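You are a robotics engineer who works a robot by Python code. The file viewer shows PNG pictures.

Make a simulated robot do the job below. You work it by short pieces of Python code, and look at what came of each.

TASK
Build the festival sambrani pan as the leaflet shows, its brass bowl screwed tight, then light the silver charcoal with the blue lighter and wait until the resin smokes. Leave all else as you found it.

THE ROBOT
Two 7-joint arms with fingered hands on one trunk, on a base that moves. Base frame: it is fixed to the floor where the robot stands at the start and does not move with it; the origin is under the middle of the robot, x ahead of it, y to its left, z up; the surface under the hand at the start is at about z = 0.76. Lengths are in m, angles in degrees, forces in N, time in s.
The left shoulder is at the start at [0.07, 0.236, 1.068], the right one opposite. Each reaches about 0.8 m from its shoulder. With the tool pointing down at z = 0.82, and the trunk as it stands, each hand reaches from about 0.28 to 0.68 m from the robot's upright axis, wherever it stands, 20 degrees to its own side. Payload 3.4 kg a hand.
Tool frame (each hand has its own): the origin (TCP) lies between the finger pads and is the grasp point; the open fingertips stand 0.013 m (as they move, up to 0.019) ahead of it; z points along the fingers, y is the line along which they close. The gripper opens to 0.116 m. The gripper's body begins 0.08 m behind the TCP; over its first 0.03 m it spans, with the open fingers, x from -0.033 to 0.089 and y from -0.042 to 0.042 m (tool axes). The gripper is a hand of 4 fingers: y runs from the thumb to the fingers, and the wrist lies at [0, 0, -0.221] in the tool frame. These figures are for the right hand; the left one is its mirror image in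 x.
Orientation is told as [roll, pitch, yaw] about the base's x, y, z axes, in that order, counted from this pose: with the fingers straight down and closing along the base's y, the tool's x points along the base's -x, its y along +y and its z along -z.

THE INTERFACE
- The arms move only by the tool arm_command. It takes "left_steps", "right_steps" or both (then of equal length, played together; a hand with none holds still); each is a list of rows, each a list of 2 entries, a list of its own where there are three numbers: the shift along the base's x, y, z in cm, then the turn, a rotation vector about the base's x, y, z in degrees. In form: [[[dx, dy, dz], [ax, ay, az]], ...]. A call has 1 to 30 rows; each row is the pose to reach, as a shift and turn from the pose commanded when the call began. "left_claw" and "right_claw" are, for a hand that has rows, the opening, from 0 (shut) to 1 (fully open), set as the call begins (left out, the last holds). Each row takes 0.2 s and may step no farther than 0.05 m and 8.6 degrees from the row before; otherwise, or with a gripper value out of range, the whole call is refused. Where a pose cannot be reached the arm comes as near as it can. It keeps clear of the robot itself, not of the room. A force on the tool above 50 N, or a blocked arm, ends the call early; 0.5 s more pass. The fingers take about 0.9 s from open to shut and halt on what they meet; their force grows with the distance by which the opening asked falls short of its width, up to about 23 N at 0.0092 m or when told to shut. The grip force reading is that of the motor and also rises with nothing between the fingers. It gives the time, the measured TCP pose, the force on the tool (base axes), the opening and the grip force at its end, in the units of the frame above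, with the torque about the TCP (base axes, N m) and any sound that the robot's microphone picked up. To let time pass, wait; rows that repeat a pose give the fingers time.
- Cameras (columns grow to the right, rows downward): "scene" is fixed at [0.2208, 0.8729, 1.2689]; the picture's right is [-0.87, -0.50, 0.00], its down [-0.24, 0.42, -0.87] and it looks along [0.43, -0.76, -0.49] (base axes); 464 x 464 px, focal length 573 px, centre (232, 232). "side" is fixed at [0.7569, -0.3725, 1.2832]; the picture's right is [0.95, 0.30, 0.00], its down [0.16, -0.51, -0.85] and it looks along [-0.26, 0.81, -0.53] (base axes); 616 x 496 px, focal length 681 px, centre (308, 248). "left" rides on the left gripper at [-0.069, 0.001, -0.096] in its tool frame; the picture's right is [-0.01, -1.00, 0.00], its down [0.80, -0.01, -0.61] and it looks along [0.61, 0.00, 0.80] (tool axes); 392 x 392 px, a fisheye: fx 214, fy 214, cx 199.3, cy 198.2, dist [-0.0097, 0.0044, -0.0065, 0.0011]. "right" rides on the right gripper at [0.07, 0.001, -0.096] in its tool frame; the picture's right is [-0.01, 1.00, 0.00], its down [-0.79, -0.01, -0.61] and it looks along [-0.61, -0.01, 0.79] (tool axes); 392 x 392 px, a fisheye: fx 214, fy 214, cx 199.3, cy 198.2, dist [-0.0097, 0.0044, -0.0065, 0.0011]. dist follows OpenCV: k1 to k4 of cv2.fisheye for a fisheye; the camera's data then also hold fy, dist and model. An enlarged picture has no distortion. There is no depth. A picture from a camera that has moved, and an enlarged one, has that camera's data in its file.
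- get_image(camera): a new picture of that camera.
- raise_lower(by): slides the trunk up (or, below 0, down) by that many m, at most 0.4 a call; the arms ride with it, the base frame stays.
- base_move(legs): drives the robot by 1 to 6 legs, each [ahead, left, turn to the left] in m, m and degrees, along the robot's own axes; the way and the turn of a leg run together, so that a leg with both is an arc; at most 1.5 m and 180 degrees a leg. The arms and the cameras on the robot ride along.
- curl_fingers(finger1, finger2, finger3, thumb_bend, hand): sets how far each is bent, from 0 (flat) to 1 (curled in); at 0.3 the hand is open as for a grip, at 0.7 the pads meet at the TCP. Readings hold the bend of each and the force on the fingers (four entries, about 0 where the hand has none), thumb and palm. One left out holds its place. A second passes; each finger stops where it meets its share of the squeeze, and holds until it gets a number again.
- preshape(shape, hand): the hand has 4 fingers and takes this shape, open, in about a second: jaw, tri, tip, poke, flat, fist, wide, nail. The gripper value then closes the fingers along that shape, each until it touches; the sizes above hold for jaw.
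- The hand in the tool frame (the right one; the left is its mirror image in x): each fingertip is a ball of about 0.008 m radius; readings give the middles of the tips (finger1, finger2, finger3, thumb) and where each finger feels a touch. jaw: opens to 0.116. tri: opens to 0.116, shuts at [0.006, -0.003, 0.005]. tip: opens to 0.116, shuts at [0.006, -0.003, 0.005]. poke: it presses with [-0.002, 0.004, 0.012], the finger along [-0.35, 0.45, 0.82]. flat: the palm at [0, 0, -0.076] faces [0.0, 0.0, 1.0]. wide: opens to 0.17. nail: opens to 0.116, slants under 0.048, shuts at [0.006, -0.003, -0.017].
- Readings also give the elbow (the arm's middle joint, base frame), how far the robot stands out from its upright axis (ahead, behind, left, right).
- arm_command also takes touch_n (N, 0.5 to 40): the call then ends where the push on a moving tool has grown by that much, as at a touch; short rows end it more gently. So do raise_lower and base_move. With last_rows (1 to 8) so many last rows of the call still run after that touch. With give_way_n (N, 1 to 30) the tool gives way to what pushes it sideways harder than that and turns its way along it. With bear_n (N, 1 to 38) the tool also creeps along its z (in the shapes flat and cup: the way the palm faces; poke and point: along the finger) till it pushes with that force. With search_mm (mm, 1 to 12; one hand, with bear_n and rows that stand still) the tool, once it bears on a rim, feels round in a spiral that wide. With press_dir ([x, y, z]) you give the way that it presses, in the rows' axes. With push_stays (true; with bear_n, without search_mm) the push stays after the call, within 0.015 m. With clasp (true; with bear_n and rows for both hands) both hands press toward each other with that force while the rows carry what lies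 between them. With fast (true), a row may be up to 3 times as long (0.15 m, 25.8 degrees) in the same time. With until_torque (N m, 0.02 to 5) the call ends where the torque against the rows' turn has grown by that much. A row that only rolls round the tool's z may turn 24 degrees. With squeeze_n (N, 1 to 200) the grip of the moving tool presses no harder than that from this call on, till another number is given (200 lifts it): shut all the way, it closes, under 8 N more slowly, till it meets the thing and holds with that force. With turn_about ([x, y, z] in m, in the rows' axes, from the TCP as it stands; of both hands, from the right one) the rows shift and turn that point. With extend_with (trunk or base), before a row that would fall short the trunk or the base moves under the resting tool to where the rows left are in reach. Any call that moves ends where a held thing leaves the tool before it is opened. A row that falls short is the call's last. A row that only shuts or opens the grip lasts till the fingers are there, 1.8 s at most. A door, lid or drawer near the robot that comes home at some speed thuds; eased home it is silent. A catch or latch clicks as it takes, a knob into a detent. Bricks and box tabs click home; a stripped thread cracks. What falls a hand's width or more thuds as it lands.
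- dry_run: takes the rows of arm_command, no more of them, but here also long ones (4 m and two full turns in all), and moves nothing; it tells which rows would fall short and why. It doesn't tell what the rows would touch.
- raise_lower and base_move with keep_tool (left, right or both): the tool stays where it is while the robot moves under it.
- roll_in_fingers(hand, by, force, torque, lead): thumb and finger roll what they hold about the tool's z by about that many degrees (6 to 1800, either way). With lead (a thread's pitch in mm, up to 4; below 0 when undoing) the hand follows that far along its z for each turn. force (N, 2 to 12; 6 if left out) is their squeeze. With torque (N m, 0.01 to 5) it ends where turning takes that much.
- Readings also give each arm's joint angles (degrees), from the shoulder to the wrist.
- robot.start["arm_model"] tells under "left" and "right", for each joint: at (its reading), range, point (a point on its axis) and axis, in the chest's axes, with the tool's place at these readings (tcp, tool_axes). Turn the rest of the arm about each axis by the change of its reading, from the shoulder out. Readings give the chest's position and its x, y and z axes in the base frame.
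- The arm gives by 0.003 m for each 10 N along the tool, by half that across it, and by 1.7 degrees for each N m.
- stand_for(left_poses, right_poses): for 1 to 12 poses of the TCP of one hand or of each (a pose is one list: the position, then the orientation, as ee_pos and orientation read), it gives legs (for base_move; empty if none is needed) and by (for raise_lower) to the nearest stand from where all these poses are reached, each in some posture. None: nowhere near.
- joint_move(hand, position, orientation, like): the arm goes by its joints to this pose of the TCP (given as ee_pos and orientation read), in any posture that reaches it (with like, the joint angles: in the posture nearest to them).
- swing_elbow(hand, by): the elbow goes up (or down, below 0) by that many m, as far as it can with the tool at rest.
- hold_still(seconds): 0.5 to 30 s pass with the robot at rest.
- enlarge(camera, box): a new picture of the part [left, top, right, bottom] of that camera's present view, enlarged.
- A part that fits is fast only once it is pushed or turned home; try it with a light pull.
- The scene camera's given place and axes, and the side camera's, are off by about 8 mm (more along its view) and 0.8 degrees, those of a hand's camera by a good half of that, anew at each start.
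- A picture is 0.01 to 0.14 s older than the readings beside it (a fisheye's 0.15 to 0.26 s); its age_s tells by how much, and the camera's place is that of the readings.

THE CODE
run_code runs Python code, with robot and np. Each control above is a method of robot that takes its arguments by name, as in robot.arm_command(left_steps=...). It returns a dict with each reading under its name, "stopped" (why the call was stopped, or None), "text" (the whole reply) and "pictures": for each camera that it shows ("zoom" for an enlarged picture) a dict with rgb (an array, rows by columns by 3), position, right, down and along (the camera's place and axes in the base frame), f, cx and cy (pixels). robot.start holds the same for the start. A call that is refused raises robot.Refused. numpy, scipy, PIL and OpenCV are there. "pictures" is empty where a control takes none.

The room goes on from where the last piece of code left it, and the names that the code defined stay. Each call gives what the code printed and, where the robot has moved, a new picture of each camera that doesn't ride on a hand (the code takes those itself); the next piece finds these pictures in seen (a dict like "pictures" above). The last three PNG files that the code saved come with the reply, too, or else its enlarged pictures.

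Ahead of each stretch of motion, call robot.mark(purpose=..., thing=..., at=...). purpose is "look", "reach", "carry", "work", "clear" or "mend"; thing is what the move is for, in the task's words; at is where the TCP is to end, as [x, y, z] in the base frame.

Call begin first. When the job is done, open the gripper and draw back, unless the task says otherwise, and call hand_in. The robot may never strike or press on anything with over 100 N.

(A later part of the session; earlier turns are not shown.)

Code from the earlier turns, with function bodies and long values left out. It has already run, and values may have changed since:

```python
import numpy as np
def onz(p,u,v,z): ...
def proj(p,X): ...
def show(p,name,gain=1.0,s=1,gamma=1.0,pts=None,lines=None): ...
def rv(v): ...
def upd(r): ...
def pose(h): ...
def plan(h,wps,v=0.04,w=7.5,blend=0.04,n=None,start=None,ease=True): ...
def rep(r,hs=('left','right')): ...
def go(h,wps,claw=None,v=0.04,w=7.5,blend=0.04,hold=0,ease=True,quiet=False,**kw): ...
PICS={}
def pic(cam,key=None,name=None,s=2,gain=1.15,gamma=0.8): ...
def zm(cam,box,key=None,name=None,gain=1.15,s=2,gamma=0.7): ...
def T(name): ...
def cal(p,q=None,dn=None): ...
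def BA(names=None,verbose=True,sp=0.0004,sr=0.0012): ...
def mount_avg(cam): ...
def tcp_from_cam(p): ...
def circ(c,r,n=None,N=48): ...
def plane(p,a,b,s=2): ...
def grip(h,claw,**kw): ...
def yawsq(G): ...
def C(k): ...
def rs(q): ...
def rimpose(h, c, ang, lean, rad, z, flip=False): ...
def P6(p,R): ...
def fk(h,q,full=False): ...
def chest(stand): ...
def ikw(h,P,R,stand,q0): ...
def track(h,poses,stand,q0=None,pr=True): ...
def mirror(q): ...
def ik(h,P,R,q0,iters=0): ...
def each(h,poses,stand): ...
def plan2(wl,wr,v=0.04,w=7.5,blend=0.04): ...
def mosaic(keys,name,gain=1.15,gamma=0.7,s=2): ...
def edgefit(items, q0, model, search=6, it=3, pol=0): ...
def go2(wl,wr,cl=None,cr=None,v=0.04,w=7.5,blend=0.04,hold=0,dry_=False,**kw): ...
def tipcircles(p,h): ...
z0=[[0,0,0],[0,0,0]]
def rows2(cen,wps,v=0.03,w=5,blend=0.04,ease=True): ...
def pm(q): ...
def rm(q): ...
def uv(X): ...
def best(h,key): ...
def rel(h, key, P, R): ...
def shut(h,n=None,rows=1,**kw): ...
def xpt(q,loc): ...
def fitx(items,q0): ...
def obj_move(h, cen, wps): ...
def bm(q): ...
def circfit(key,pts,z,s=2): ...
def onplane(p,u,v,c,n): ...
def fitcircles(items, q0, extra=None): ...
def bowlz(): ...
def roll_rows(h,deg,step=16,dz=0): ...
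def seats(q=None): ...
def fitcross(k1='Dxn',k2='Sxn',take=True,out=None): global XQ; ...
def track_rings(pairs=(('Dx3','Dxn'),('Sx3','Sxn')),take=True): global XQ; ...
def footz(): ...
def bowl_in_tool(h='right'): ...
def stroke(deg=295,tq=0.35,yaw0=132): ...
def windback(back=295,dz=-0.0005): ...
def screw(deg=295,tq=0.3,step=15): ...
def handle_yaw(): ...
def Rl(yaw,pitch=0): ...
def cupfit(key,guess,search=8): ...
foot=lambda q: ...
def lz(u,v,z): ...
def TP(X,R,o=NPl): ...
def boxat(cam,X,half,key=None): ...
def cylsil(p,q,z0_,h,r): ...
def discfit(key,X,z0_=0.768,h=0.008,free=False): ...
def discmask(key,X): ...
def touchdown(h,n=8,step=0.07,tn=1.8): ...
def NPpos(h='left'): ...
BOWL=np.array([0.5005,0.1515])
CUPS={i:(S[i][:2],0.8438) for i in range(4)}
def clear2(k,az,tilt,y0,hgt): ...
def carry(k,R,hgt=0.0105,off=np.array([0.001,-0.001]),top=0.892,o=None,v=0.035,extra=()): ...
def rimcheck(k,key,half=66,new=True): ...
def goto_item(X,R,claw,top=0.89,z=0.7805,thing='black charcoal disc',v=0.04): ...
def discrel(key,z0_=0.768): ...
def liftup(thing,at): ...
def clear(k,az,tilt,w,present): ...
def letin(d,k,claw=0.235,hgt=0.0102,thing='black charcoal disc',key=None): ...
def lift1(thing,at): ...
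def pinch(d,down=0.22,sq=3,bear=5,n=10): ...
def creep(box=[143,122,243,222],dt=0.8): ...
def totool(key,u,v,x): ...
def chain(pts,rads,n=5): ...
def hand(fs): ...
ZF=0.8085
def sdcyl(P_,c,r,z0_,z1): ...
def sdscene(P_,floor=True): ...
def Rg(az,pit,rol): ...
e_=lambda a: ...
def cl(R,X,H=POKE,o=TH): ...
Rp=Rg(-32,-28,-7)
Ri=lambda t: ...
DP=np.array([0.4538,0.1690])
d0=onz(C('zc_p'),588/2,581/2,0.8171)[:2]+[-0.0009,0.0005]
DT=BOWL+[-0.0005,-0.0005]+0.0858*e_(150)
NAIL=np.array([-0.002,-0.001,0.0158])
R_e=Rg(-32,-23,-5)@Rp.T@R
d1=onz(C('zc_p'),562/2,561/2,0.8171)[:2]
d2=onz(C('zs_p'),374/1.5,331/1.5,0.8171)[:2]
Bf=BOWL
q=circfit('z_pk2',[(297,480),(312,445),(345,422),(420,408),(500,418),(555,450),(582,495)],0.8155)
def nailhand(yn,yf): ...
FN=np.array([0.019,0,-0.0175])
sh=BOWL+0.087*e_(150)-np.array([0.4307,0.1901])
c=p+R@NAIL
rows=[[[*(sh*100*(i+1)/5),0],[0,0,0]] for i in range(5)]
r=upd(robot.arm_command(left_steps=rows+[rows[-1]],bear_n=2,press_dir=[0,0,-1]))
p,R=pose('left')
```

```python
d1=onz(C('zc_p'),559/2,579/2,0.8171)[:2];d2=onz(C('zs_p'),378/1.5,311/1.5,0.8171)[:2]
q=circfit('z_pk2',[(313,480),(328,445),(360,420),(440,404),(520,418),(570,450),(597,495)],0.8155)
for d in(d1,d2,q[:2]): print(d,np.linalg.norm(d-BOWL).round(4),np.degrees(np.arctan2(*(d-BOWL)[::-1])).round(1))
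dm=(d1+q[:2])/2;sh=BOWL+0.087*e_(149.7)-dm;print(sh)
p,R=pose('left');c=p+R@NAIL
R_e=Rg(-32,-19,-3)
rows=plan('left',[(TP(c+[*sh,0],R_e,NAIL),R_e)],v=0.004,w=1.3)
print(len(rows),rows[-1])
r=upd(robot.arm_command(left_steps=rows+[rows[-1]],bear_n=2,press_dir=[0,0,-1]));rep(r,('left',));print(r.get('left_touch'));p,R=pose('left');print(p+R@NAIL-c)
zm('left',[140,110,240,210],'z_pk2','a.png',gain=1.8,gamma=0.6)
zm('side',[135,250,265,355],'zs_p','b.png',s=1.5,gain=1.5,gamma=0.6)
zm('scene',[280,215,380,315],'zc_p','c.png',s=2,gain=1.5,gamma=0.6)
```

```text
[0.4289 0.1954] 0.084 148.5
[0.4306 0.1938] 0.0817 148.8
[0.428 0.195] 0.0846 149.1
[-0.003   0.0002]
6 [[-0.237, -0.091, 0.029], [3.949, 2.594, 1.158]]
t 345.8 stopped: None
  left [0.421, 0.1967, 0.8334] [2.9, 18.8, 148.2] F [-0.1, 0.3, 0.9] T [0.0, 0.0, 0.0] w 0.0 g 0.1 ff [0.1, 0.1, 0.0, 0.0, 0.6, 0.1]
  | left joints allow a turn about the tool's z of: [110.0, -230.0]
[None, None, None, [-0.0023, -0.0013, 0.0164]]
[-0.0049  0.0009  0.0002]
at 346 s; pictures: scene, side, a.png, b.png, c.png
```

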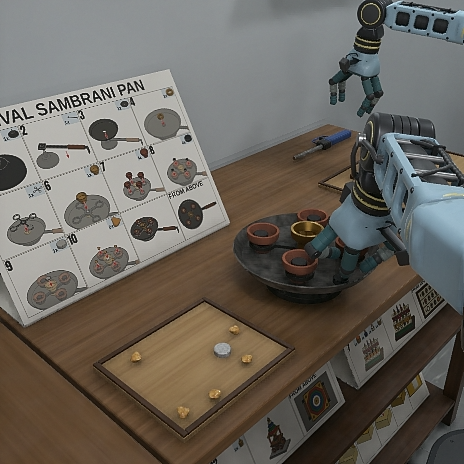

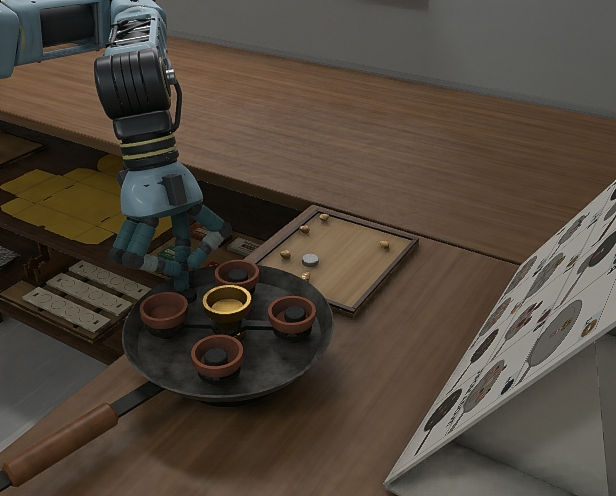

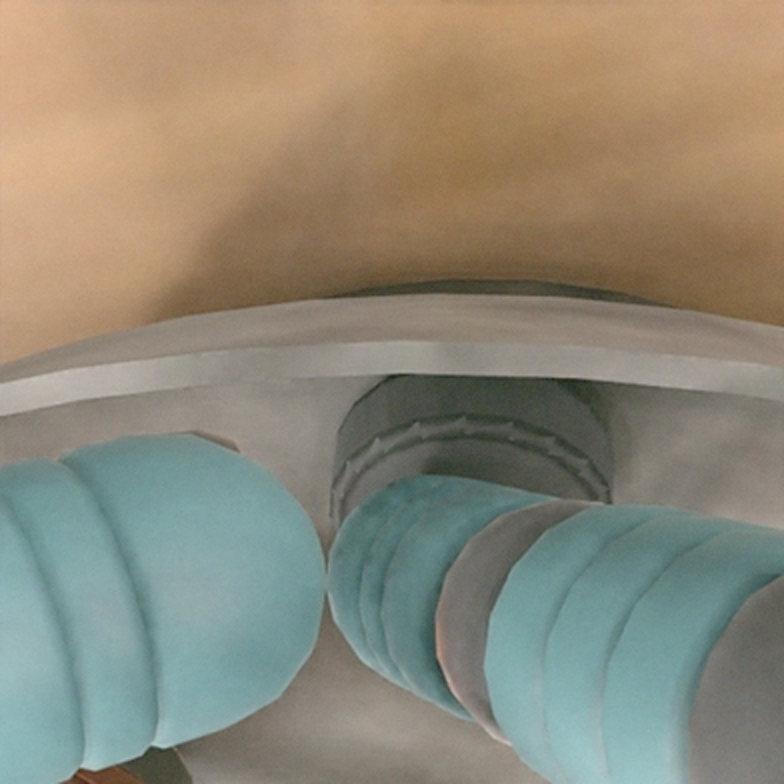

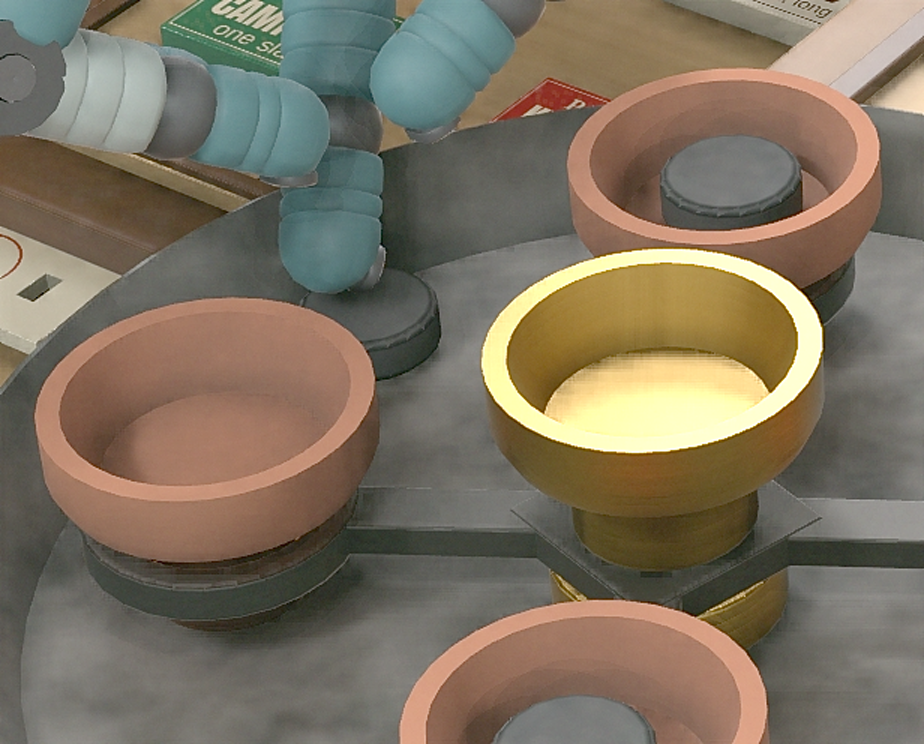

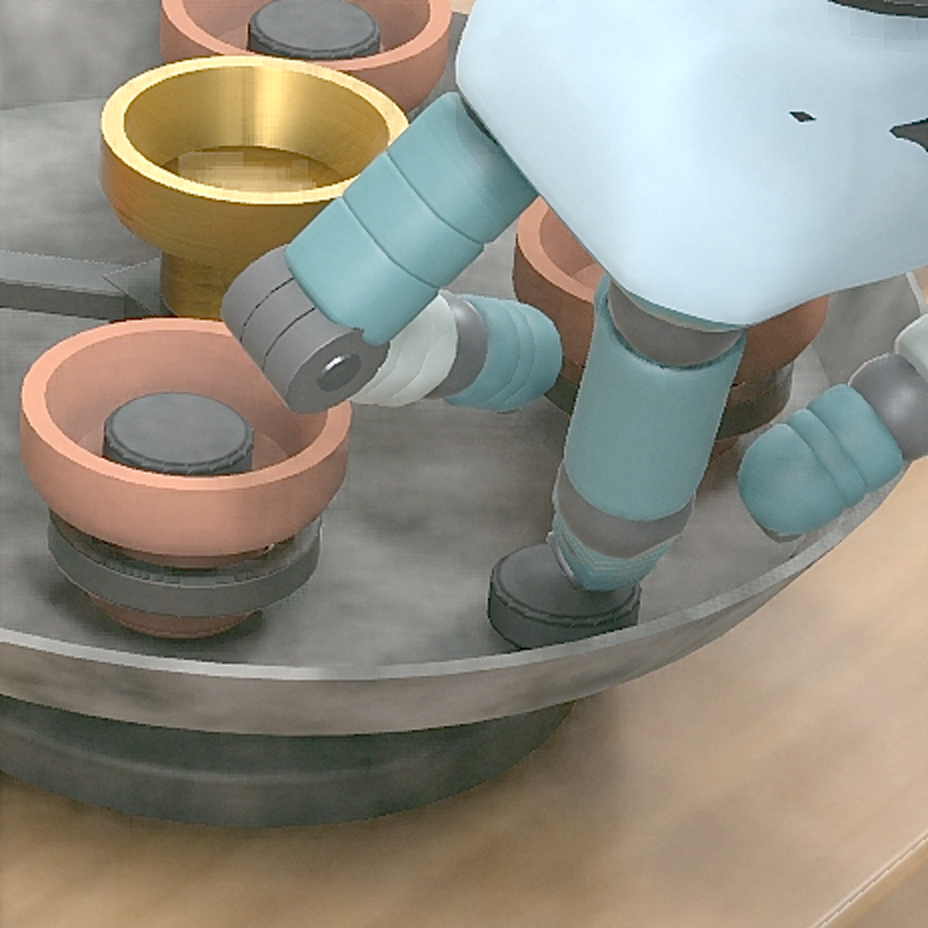

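```python
DQ=np.array([0.4272,0.1952])
Rq=Rl(-30.5,-1)
p,R=pose('left')
Th=TP([*DQ,0.887],Rq,FN);print(Th)
robot.mark(purpose='mend',thing='black charcoal disc',at=list(TP([*DQ,ZF+0.0086],Rq,FN)))
go('left',[(p+[0.001,0,0.02],R),(Th,Rq)],v=0.02,blend=0.012)
r=upd(robot.preshape(shape='nail',hand='left'));rep(r,('left',))
r=go('left',[(Th-[0,0,0.012],Rq)],claw=0.255,v=0.004,hold=1,squeeze_n=10);print(r['left_fingertips'])
pic('left','l_q','a.png',gain=1.4)
zm('scene',[280,215,380,315],'zc_p','c.png',s=2,gain=1.5,gamma=0.6)
```

```text
[0.4111 0.2047 0.8692]
t 347.3 stopped: None
  left [0.413, 0.2032, 0.8689] [-0.3, 1.0, 149.6] F [0.0, -0.8, 0.1] T [0.01, -0.01, -0.01] w 0.0 g 0.1 ff [0.1, 0.0, 0.0, 0.1, 0.0, 0.1]
  | left joints allow a turn about the tool's z of: [120.0, -220.0]
t 348.2 stopped: None
  left [0.4131, 0.2031, 0.869] [-0.3, 1.0, 149.6] F [0.2, 0.7, -0.9] T [0.0, -0.01, 0.01] w 0.1135 g 0.0 ff [0.1, 0.0, 0.0, 0.0, 0.0, 0.0]
t 350.1 stopped: None
  left [0.4109, 0.2047, 0.8554] [0.1, 0.7, 149.6] F [-0.5, -0.6, 0.3] T [0.0, -0.02, -0.01] w 0.03 g 0.1 ff [0.0, 0.0, 0.1, 0.0, 0.0, 0.0]
  | left joints allow a turn about the tool's z of: [110.0, -220.0]
[[-0.0184, 0.0228, -0.0177], [0.019, 0.0232, -0.0172], [0.0185, -0.0225, -0.0182], [-0.0181, -0.022, -0.0183]]
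at 350 s; pictures: scene, side, a.png, c.png
```

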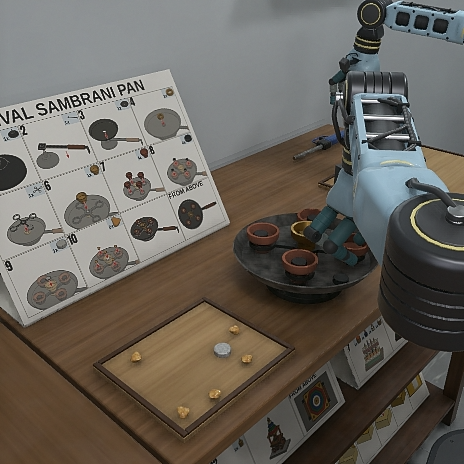

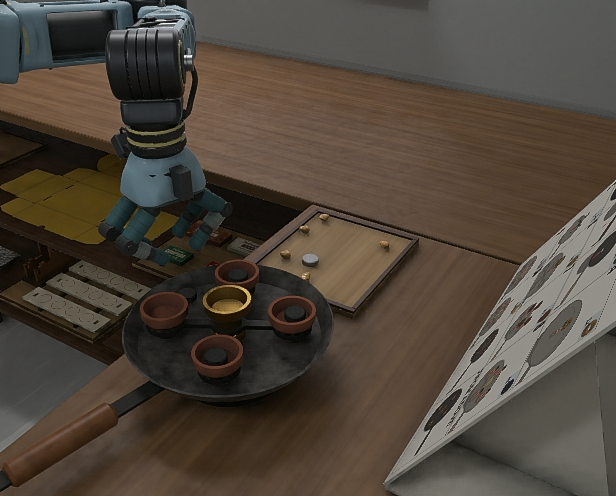

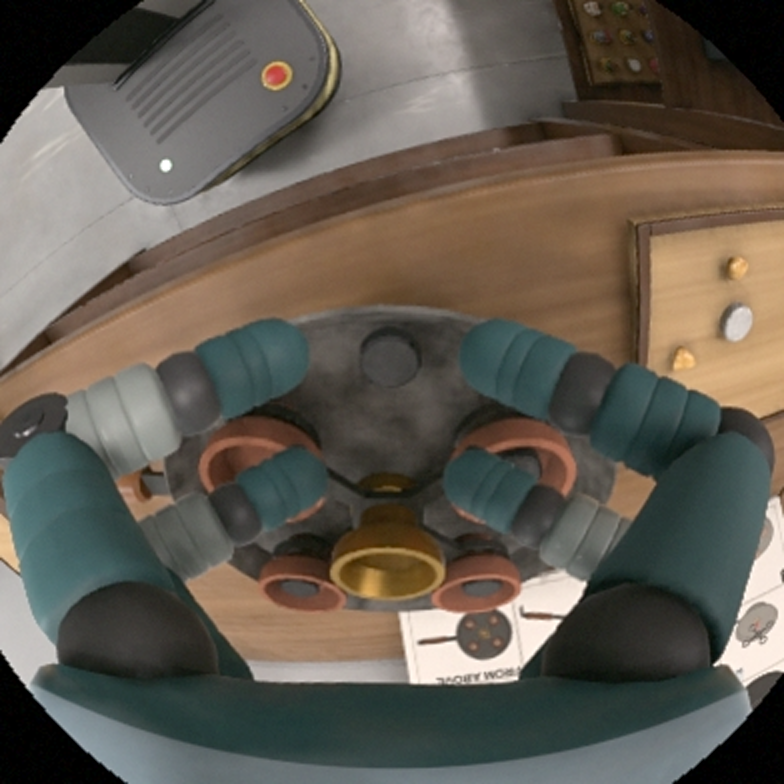

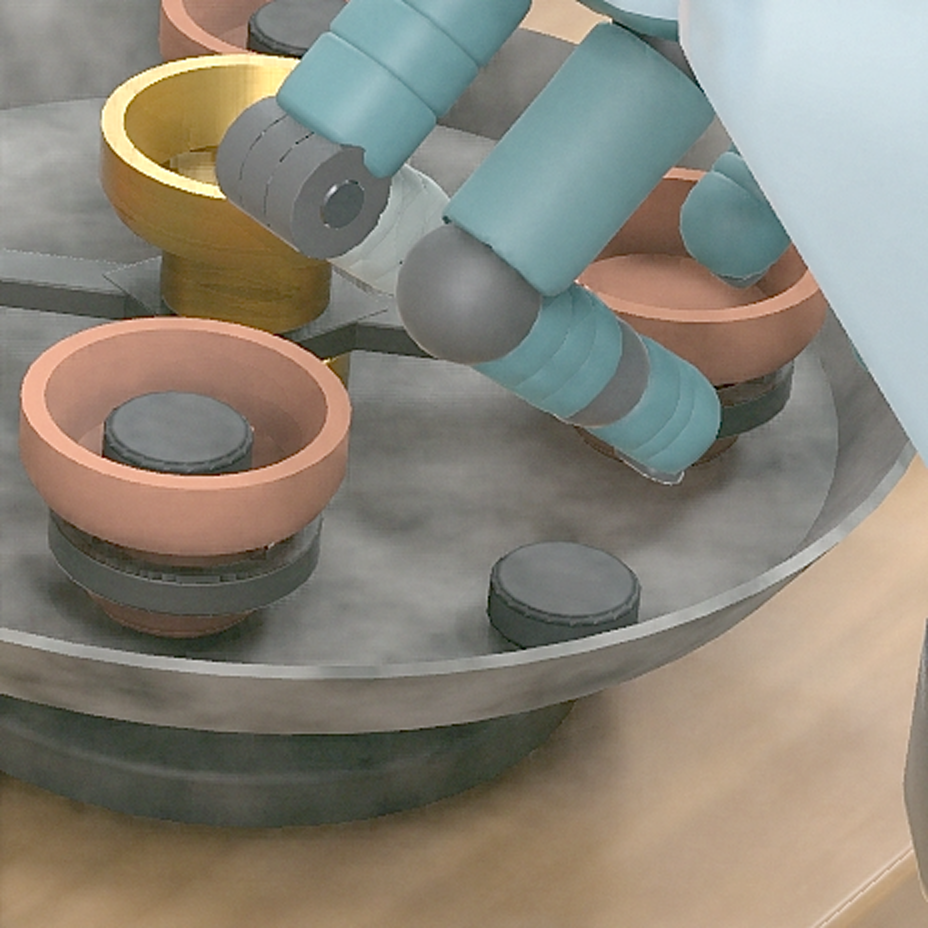

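```python
zm('left',[165,145,225,205],'z_q',None)
def topfit(key,X,r=0.0115,search=8):
    q,n,e=edgefit([(key,None)],X[:2],lambda a:[circ([a[0],a[1],X[2]],r,N=48)[i] for i in range(48)] and [circ([a[0],a[1],X[2]],r,N=48)],search=search,it=4);return q,n,e
show(C('z_q'),'a.png',1.8,2,0.6)
zm('left',[85,145,305,285],'z_q2',None)
show(C('z_q2'),'b.png',1.6,2,0.6,lines=[circ([*CUPS[k][0],0.8428],0.0249) for k in(1,2)]+[circ([*BOWL,0.8235],0.111,N=90)])
print(onz(C('zc_p'),565/2,578/2,0.8171),tcp_from_cam(PICS['z_q'])[0])
```

```text
[0.4282 0.1947 0.8171] [0.4099 0.2059 0.8564]
at 350 s; pictures: a.png, b.png
```

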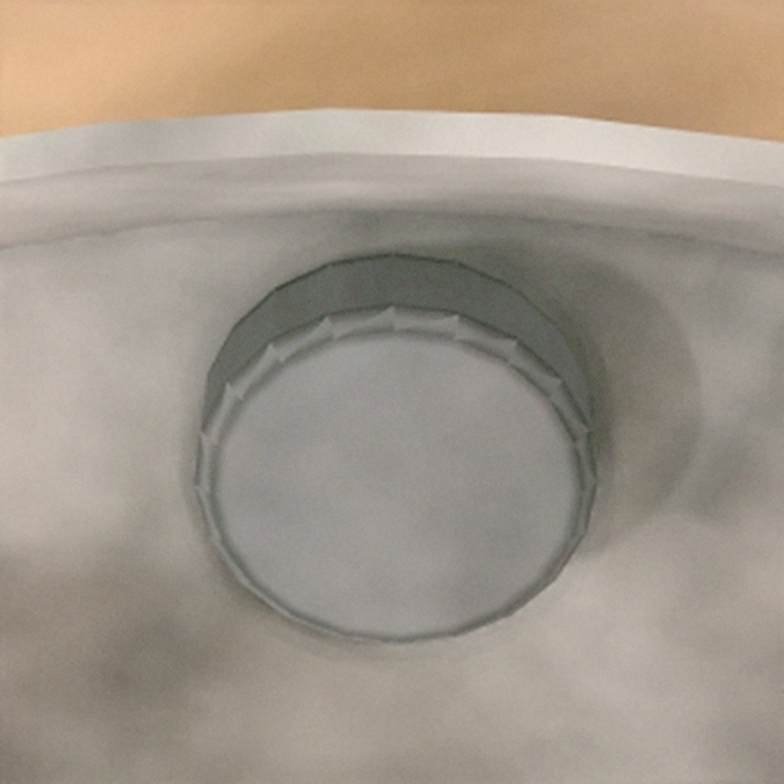

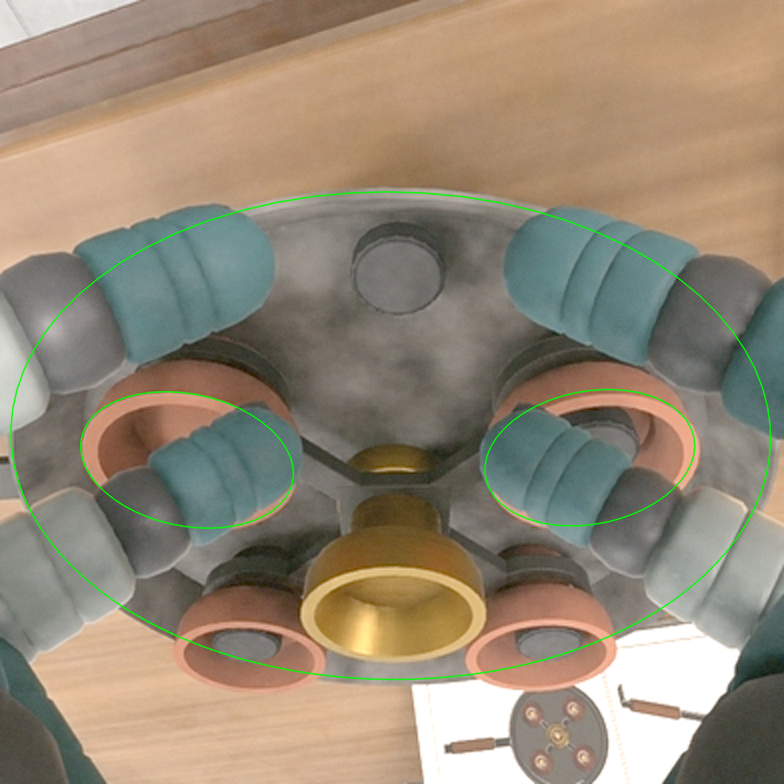

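```python
pts=[(196,480),(203,432),(228,383),(272,344),(329,316),(393,307),(458,317),(517,340),(562,381),(596,480),(540,596),(400,641),(250,597)]
for z in(0.814,0.815,0.816,0.817): print(z,circfit('z_q',pts,z))
q=circfit('z_q',pts,0.8155);DQ=q[:2];er=e_(150)
print('disc radial',(DQ-BOWL)@er,'rim out',(onz(C('z_q'),380/2,108/2,0.8228)[:2]-BOWL)@er,'rim in',(onz(C('z_q'),380/2,152/2,0.8235)[:2]-BOWL)@er,'foot',(onz(C('z_q'),390/2,211/2,0.8093)[:2]-BOWL)@er)
print('cups',[(onz(C('z_q2'),u/2,v/2,0.8428)[:2]-BOWL)@er for u,v in[(165,392),(610,389)]])
tp,tR=tcp_from_cam(PICS['z_q']);print('far pair',tp+tR@FN,((tp+tR@FN)[:2]-BOWL)@er)
```

```text
0.814 [0.429  0.1951 0.0116]
0.815 [0.4284 0.1954 0.0115]
0.816 [0.4278 0.1958 0.0114]
0.817 [0.4273 0.1961 0.0113]
disc radial 0.0847355506916702 rim out 0.11159142388649622 rim in 0.10958328387369866 foot 0.09878834999529977
cups [np.float64(0.07295757004274561), np.float64(0.07357621032614492)]
far pair [0.4261 0.1965 0.8742] 0.08693992507104385
at 350 s; pictures: none, as the robot has not moved
```

```python
Rq=Rl(-30.3,-1.2)
Xq=np.array([*(DQ+0.0007*er),0.843])
Pt,Rt=rel('left','z_q',TP(Xq,Rq,FN),Rq)
go('left',[(Pt,Rt)],v=0.015)
rows=[[[0,0,-z],[0,0,0]] for z in(0.3,0.6,0.9,1.2,1.45,1.7,1.9,2.05,2.2)]
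r=upd(robot.arm_command(left_steps=rows,touch_n=1.8));rep(r,('left',));print(r.get('left_touch'))
pic('left','l_q','a.png',gain=1.4)
zm('left',[150,195,240,275],'z_q3','b.png',gain=1.8,gamma=0.6)
zm('scene',[280,215,380,315],'zc_p','c.png',s=2,gain=1.5,gamma=0.6)
tp,tR=tcp_from_cam(PICS['z_q3']);print('far pair',tp+tR@FN,((tp+tR@FN)[:2]-BOWL)@er)
```

```text
t 351.6 stopped: None
  left [0.4131, 0.2058, 0.8259] [0.0, 1.3, 149.5] F [0.6, -0.8, 0.4] T [-0.01, -0.01, 0.0] w 0.0295 g 0.1 ff [0.0, 0.1, 0.1, 0.0, 0.0, 0.0]
  | left joints allow a turn about the tool's z of: [110.0, -220.0]
t 353.9 stopped: None
  left [0.4115, 0.2055, 0.8041] [0.0, 1.3, 149.5] F [0.6, -0.3, -0.4] T [-0.01, -0.02, 0.0] w 0.0295 g 0.1 ff [0.1, 0.0, 0.1, 0.0, 0.1, 0.0]
  | left joints allow a turn about the tool's z of: [110.0, -230.0]
None
far pair [0.4279 0.1961 0.821 ] 0.0851407287140799
at 354 s; pictures: scene, side, a.png, b.png, c.png
```

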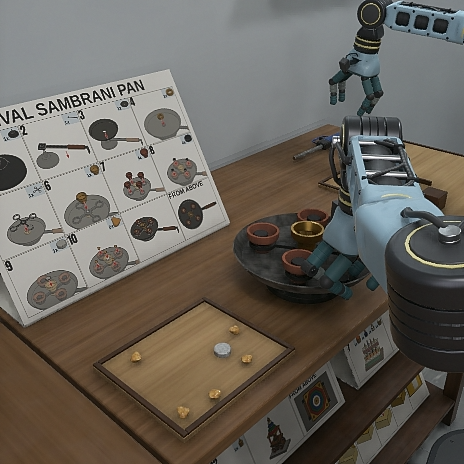

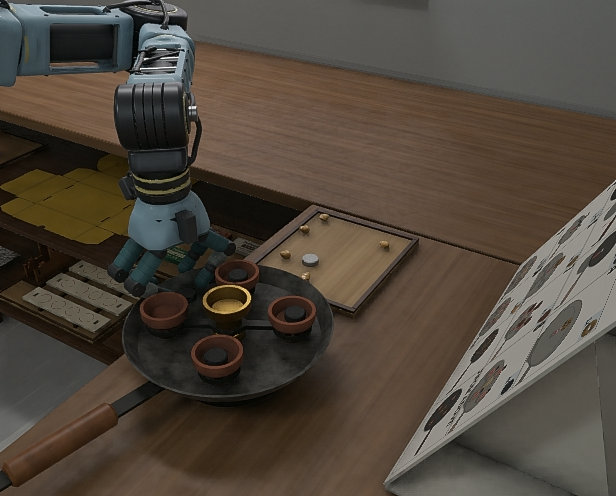

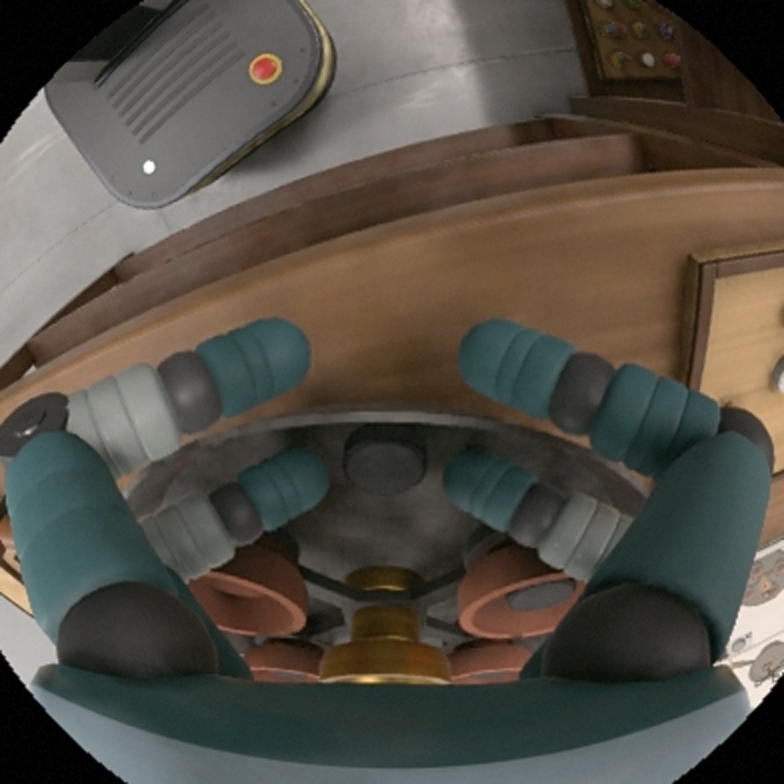

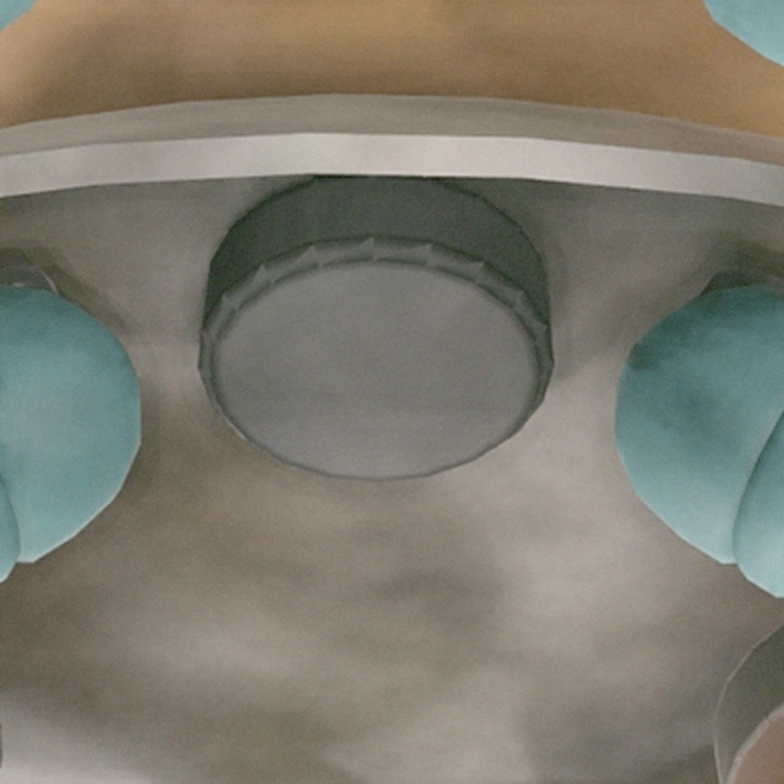

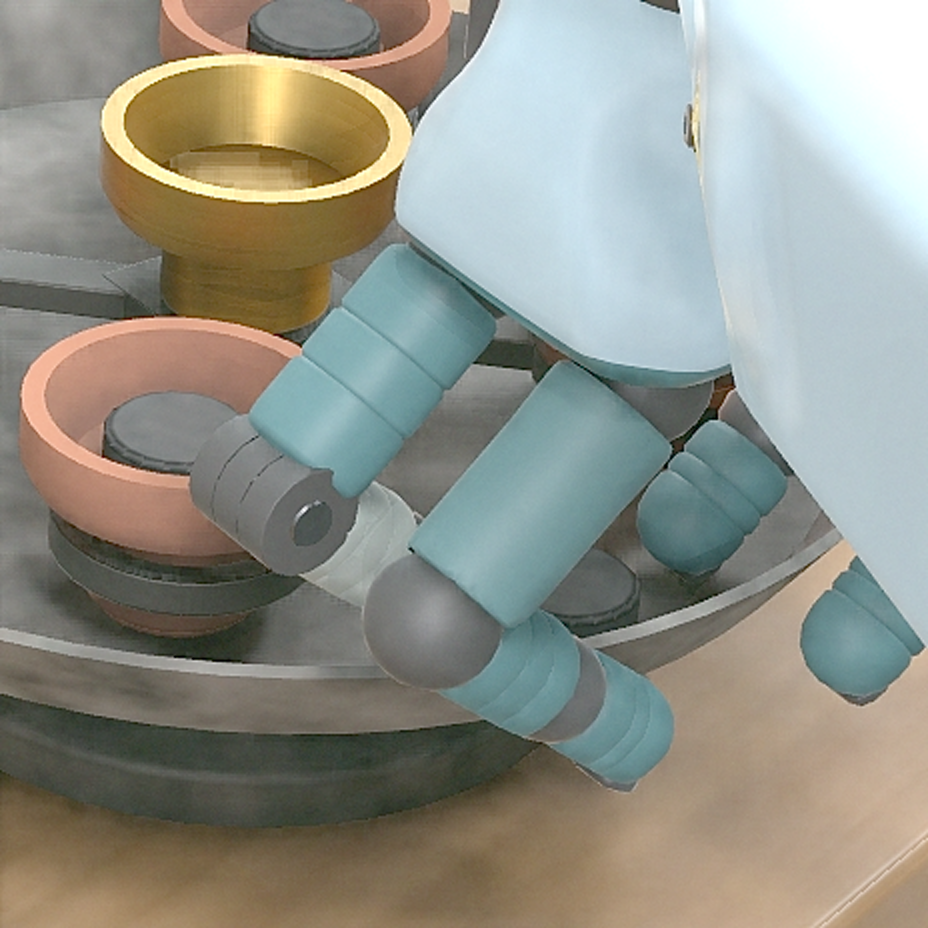

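```python
R=pose('left')[1];H=nailhand(0.015,0.017)
C2=np.array([*(CUPS[2][0]+[-0.0007,-0.0005]),0.8428+0.0107])
n0=np.array([0.4279,0.1961,0.8176])
path=[n0+[0,0,0.02],n0+[0,0,0.036],n0*0.7+C2*0.3+[0,0,0.035],n0*0.3+C2*0.7+[0,0,0.022],C2+[0,0,0.008],C2]
print([round((sdscene((H[0]-FN)@R.T+X,False)-H[1]).min()*1000,1) for X in path],[X.round(3) for X in path])
r=upd(robot.arm_command(left_steps=[[[0,0,-0.2],[0,0,0]],[[0,0,-0.3],[0,0,0]],[[0,0,-0.3],[0,0,0]]],bear_n=4));rep(r,('left',));print(r.get('left_touch'))
ff=r['left_finger forces'];k=0
while ff[1]+ff[2]<2.5 and k<3:
    r=upd(robot.arm_command(left_steps=[[[0,0,-0.06],[0,0,0]]]*2,bear_n=4));rep(r,('left',));ff=r['left_finger forces'];k+=1;print(r.get('left_touch'))
if max(ff[0],ff[4])<0.5:
    r=upd(robot.arm_command(left_steps=[z0]*9,left_claw=0.0,squeeze_n=4,bear_n=4));rep(r,('left',));print(r['left_fingertips'],r.get('left_touch'))
zm('left',[150,195,240,275],'z_q4','b.png',gain=1.8,gamma=0.6)
zm('scene',[280,215,380,315],'zc_p','c.png',s=2,gain=1.5,gamma=0.6)
```

```text
[np.float64(6.2), np.float64(14.8), np.float64(12.8), np.float64(13.0), np.float64(9.8), np.float64(1.8)] [array([0.428, 0.196, 0.838]), array([0.428, 0.196, 0.854]), array([0.43 , 0.177, 0.863]), array([0.432, 0.152, 0.865]), array([0.434, 0.133, 0.862]), array([0.434, 0.133, 0.854])]
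t 355.2 stopped: None
  left [0.4118, 0.2037, 0.7995] [0.0, 1.5, 149.7] F [-1.9, 0.4, 5.4] T [-0.07, -0.07, 0.02] w 0.03 g 0.0 ff [0.1, 3.3, 2.8, 0.0, 0.0, 0.1]
  | left joints allow a turn about the tool's z of: [110.0, -230.0]
[None, [0.0133, 0.0195, -0.009], [0.0137, -0.0205, -0.0089], None]
t 362.0 stopped: None
  left [0.413, 0.2061, 0.7994] [-0.1, 1.5, 149.7] F [0.3, 0.3, 4.8] T [-0.03, -0.06, 0.02] w 0.0043 g 3.8 ff [0.0, 5.5, 5.5, 0.1, 0.0, 0.0]
  | left joints allow a turn about the tool's z of: [110.0, -230.0]
[[-0.0194, 0.0072, -0.0178], [0.0192, 0.0169, -0.0179], [0.0191, -0.017, -0.0183], [-0.0184, -0.0061, -0.0177]] [None, [0.0184, 0.0122, -0.0138], [0.0178, -0.0116, -0.0145], None]
at 362 s; pictures: scene, side, b.png, c.png
```

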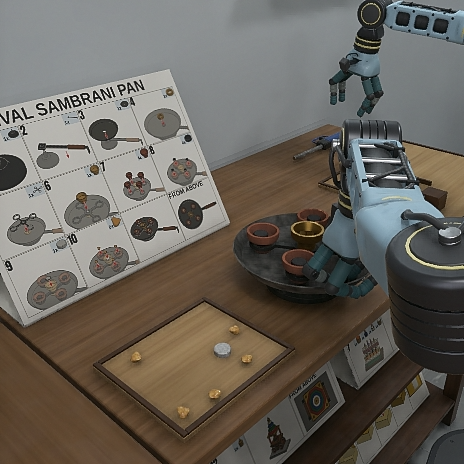

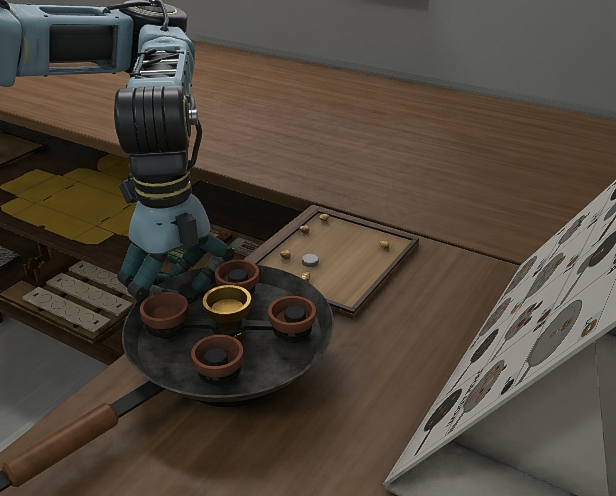

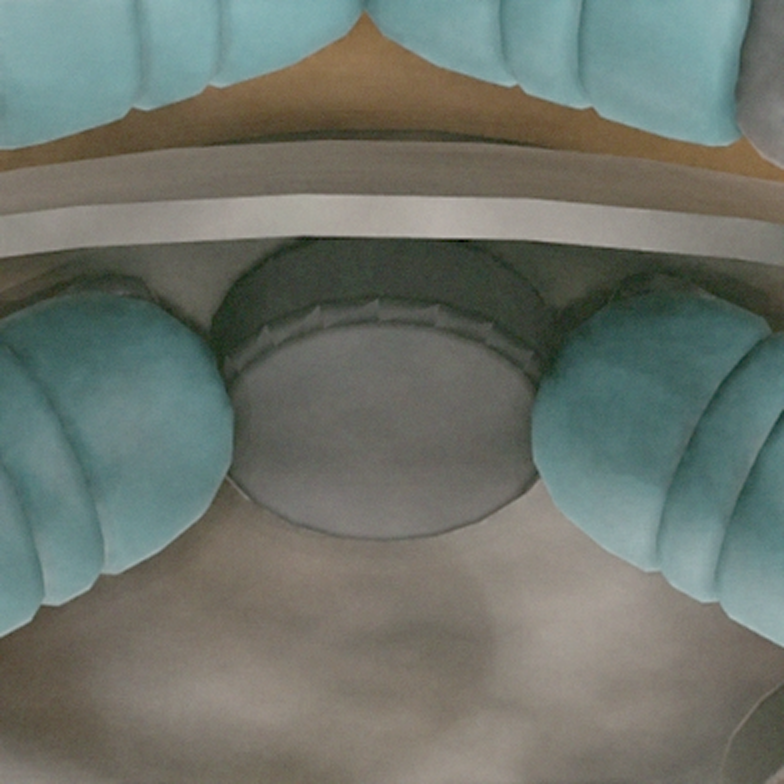

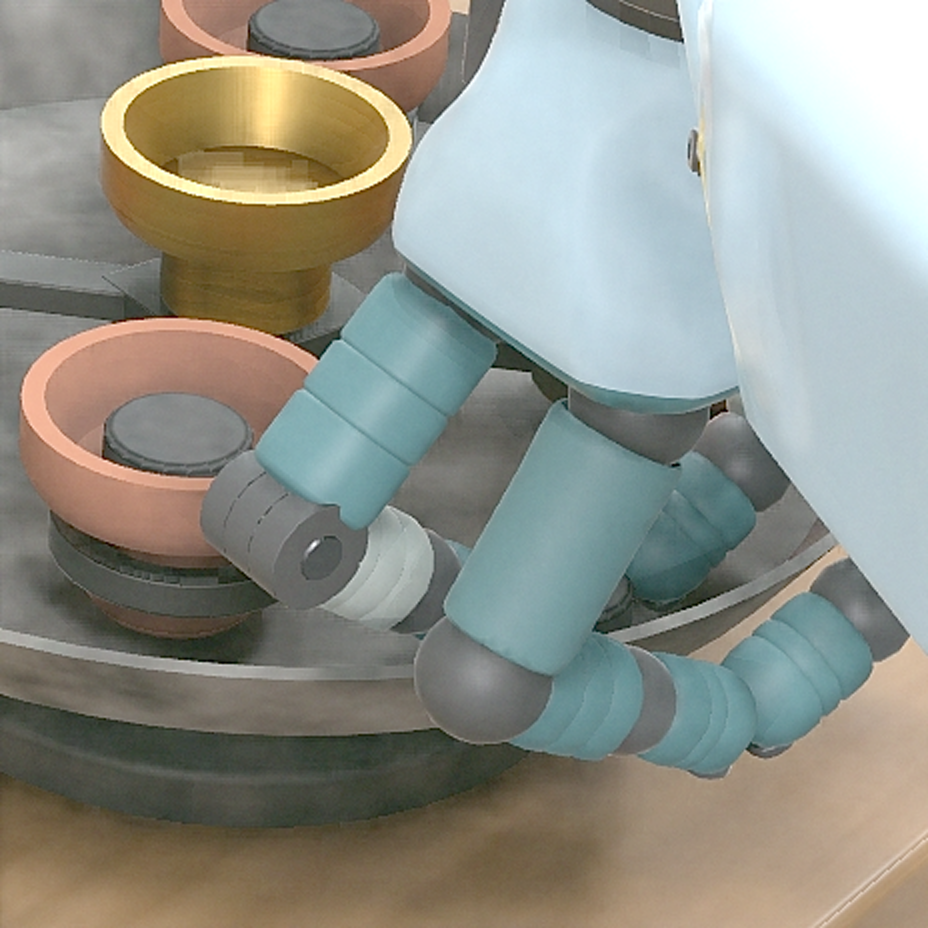

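```python
n0=np.array([0.4283,0.1956,0.815]);D_=C2-n0;print(D_)
robot.mark(purpose='carry',thing='black charcoal disc',at=list(TP(C2,R,FN)))
pts=[(0,0.006),(0,0.02),(0.02,0.036),(0.25,0.047),(0.62,0.050),(0.92,0.048),(1,D_[2]+0.003),(1,D_[2])]
rows=[[[D_[0]*t*100,D_[1]*t*100,z*100],[0,0,0]] for t,z in pts]
r=upd(robot.arm_command(left_steps=rows));rep(r,('left',));print(r['left_fingertips'],r.get('left_touch'))
zm('left',[125,170,265,310],'z_q5','b.png',gain=1.5,gamma=0.7)
zm('side',[115,265,215,345],'zs_p','c.png',s=1.5,gain=1.4,gamma=0.7)
tp,tR=tcp_from_cam(PICS['z_q5']);print(tp+tR@FN-C2)
```

```text
[ 0.0055 -0.0624  0.0385]
t 364.3 stopped: None
  left [0.4189, 0.1431, 0.8368] [0.0, 1.4, 149.6] F [0.3, 0.1, 0.6] T [0.02, 0.0, -0.04] w 0.0002 g 3.9 ff [0.0, 0.0, 0.0, 0.0, 0.0, 0.0]
  | left joints allow a turn about the tool's z of: [120.0, -220.0]
[[-0.019, 0.0064, -0.0164], [0.0193, 0.0073, -0.0177], [0.0193, -0.0076, -0.0181], [-0.0193, -0.0054, -0.0161]] None
[-0.0002 -0.0003  0.0012]
at 364 s; pictures: scene, side, b.png, c.png
```

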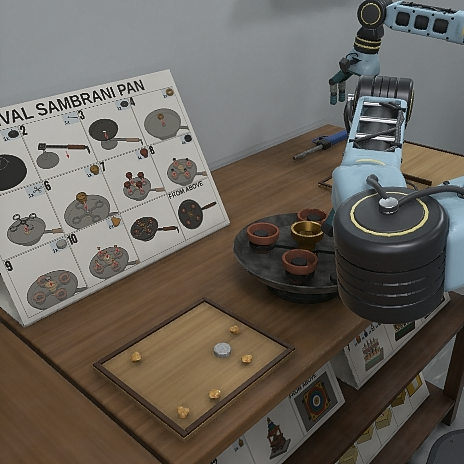

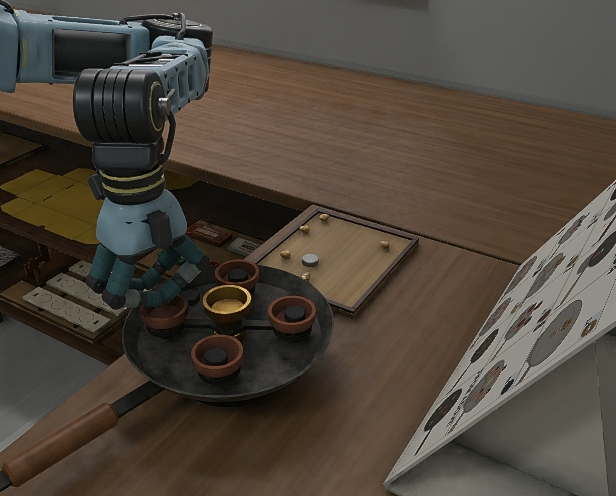

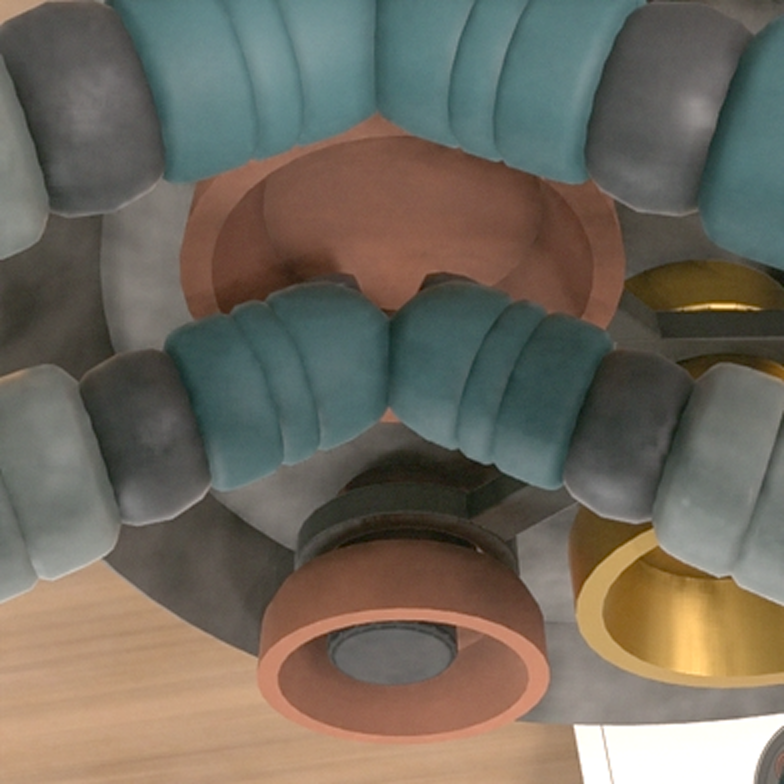

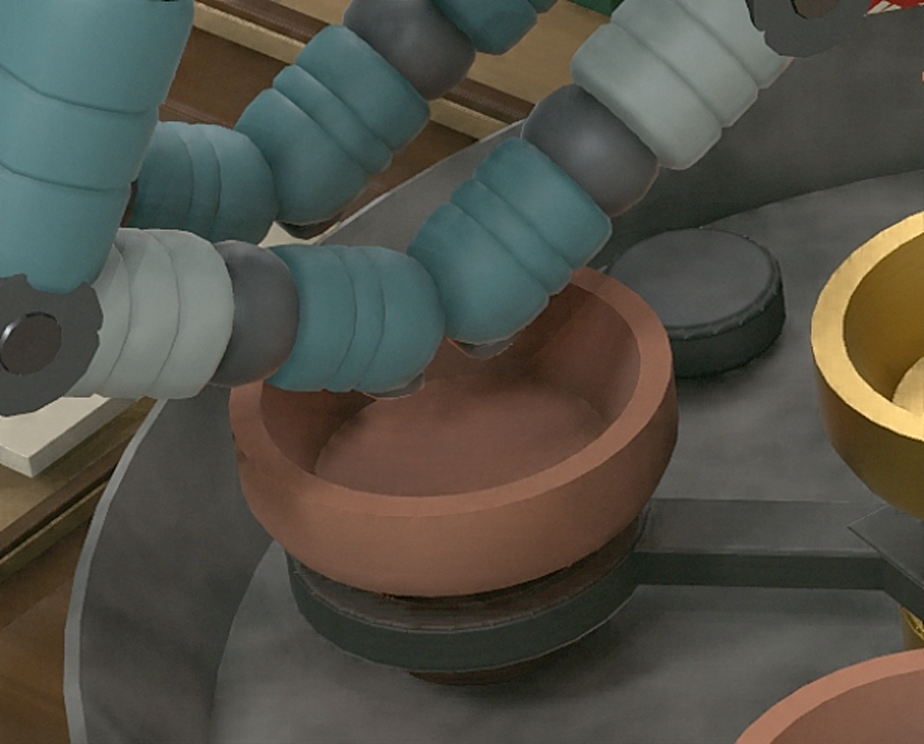

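```python
d2=onz(C('zs_p'),695/1.5,277/1.5,0.8171)[:2];print(d2,'was about',onz(C('zs_p'),*proj(C('zs_p'),[0.4299,0.1931,0.8171]),0.8171))
zm('scene',[280,215,380,315],'zc_p','c.png',s=2,gain=1.5,gamma=0.6)
p,R=pose('left');n0=p+R@FN
Rq=Rl(-30.3,-0.8)
Xq=np.array([0.4279,0.1961,0.845])
robot.mark(purpose='mend',thing='black charcoal disc',at=list(TP([0.4279,0.1961,0.8176],Rq,FN)))
go('left',[(p+[0,0.003,0.011],R),(TP([0.429,0.19,0.866],Rq,FN),Rq),(TP(Xq+[0,0,0.008],Rq,FN),Rq),(TP(Xq,Rq,FN),Rq)],claw=0.255,squeeze_n=10,v=0.02,blend=0.01,hold=1)
zm('left',[160,165,230,235],'z_q','a.png',gain=1.8,gamma=0.6)
tp,tR=tcp_from_cam(PICS['z_q']);print(tp+tR@FN)
```

```text
[0.4336 0.193 ] was about [0.4299 0.1931 0.8171]
t 365.9 stopped: None
  left [0.4114, 0.2057, 0.8269] [0.2, 0.6, 149.6] F [-0.1, 0.0, -1.0] T [0.01, 0.0, 0.0] w 0.029 g 0.0 ff [0.0, 0.0, 0.0, 0.1, 0.1, 0.0]
  | left joints allow a turn about the tool's z of: [110.0, -220.0]
[0.4273 0.1952 0.8448]
at 366 s; pictures: scene, side, c.png, a.png
```

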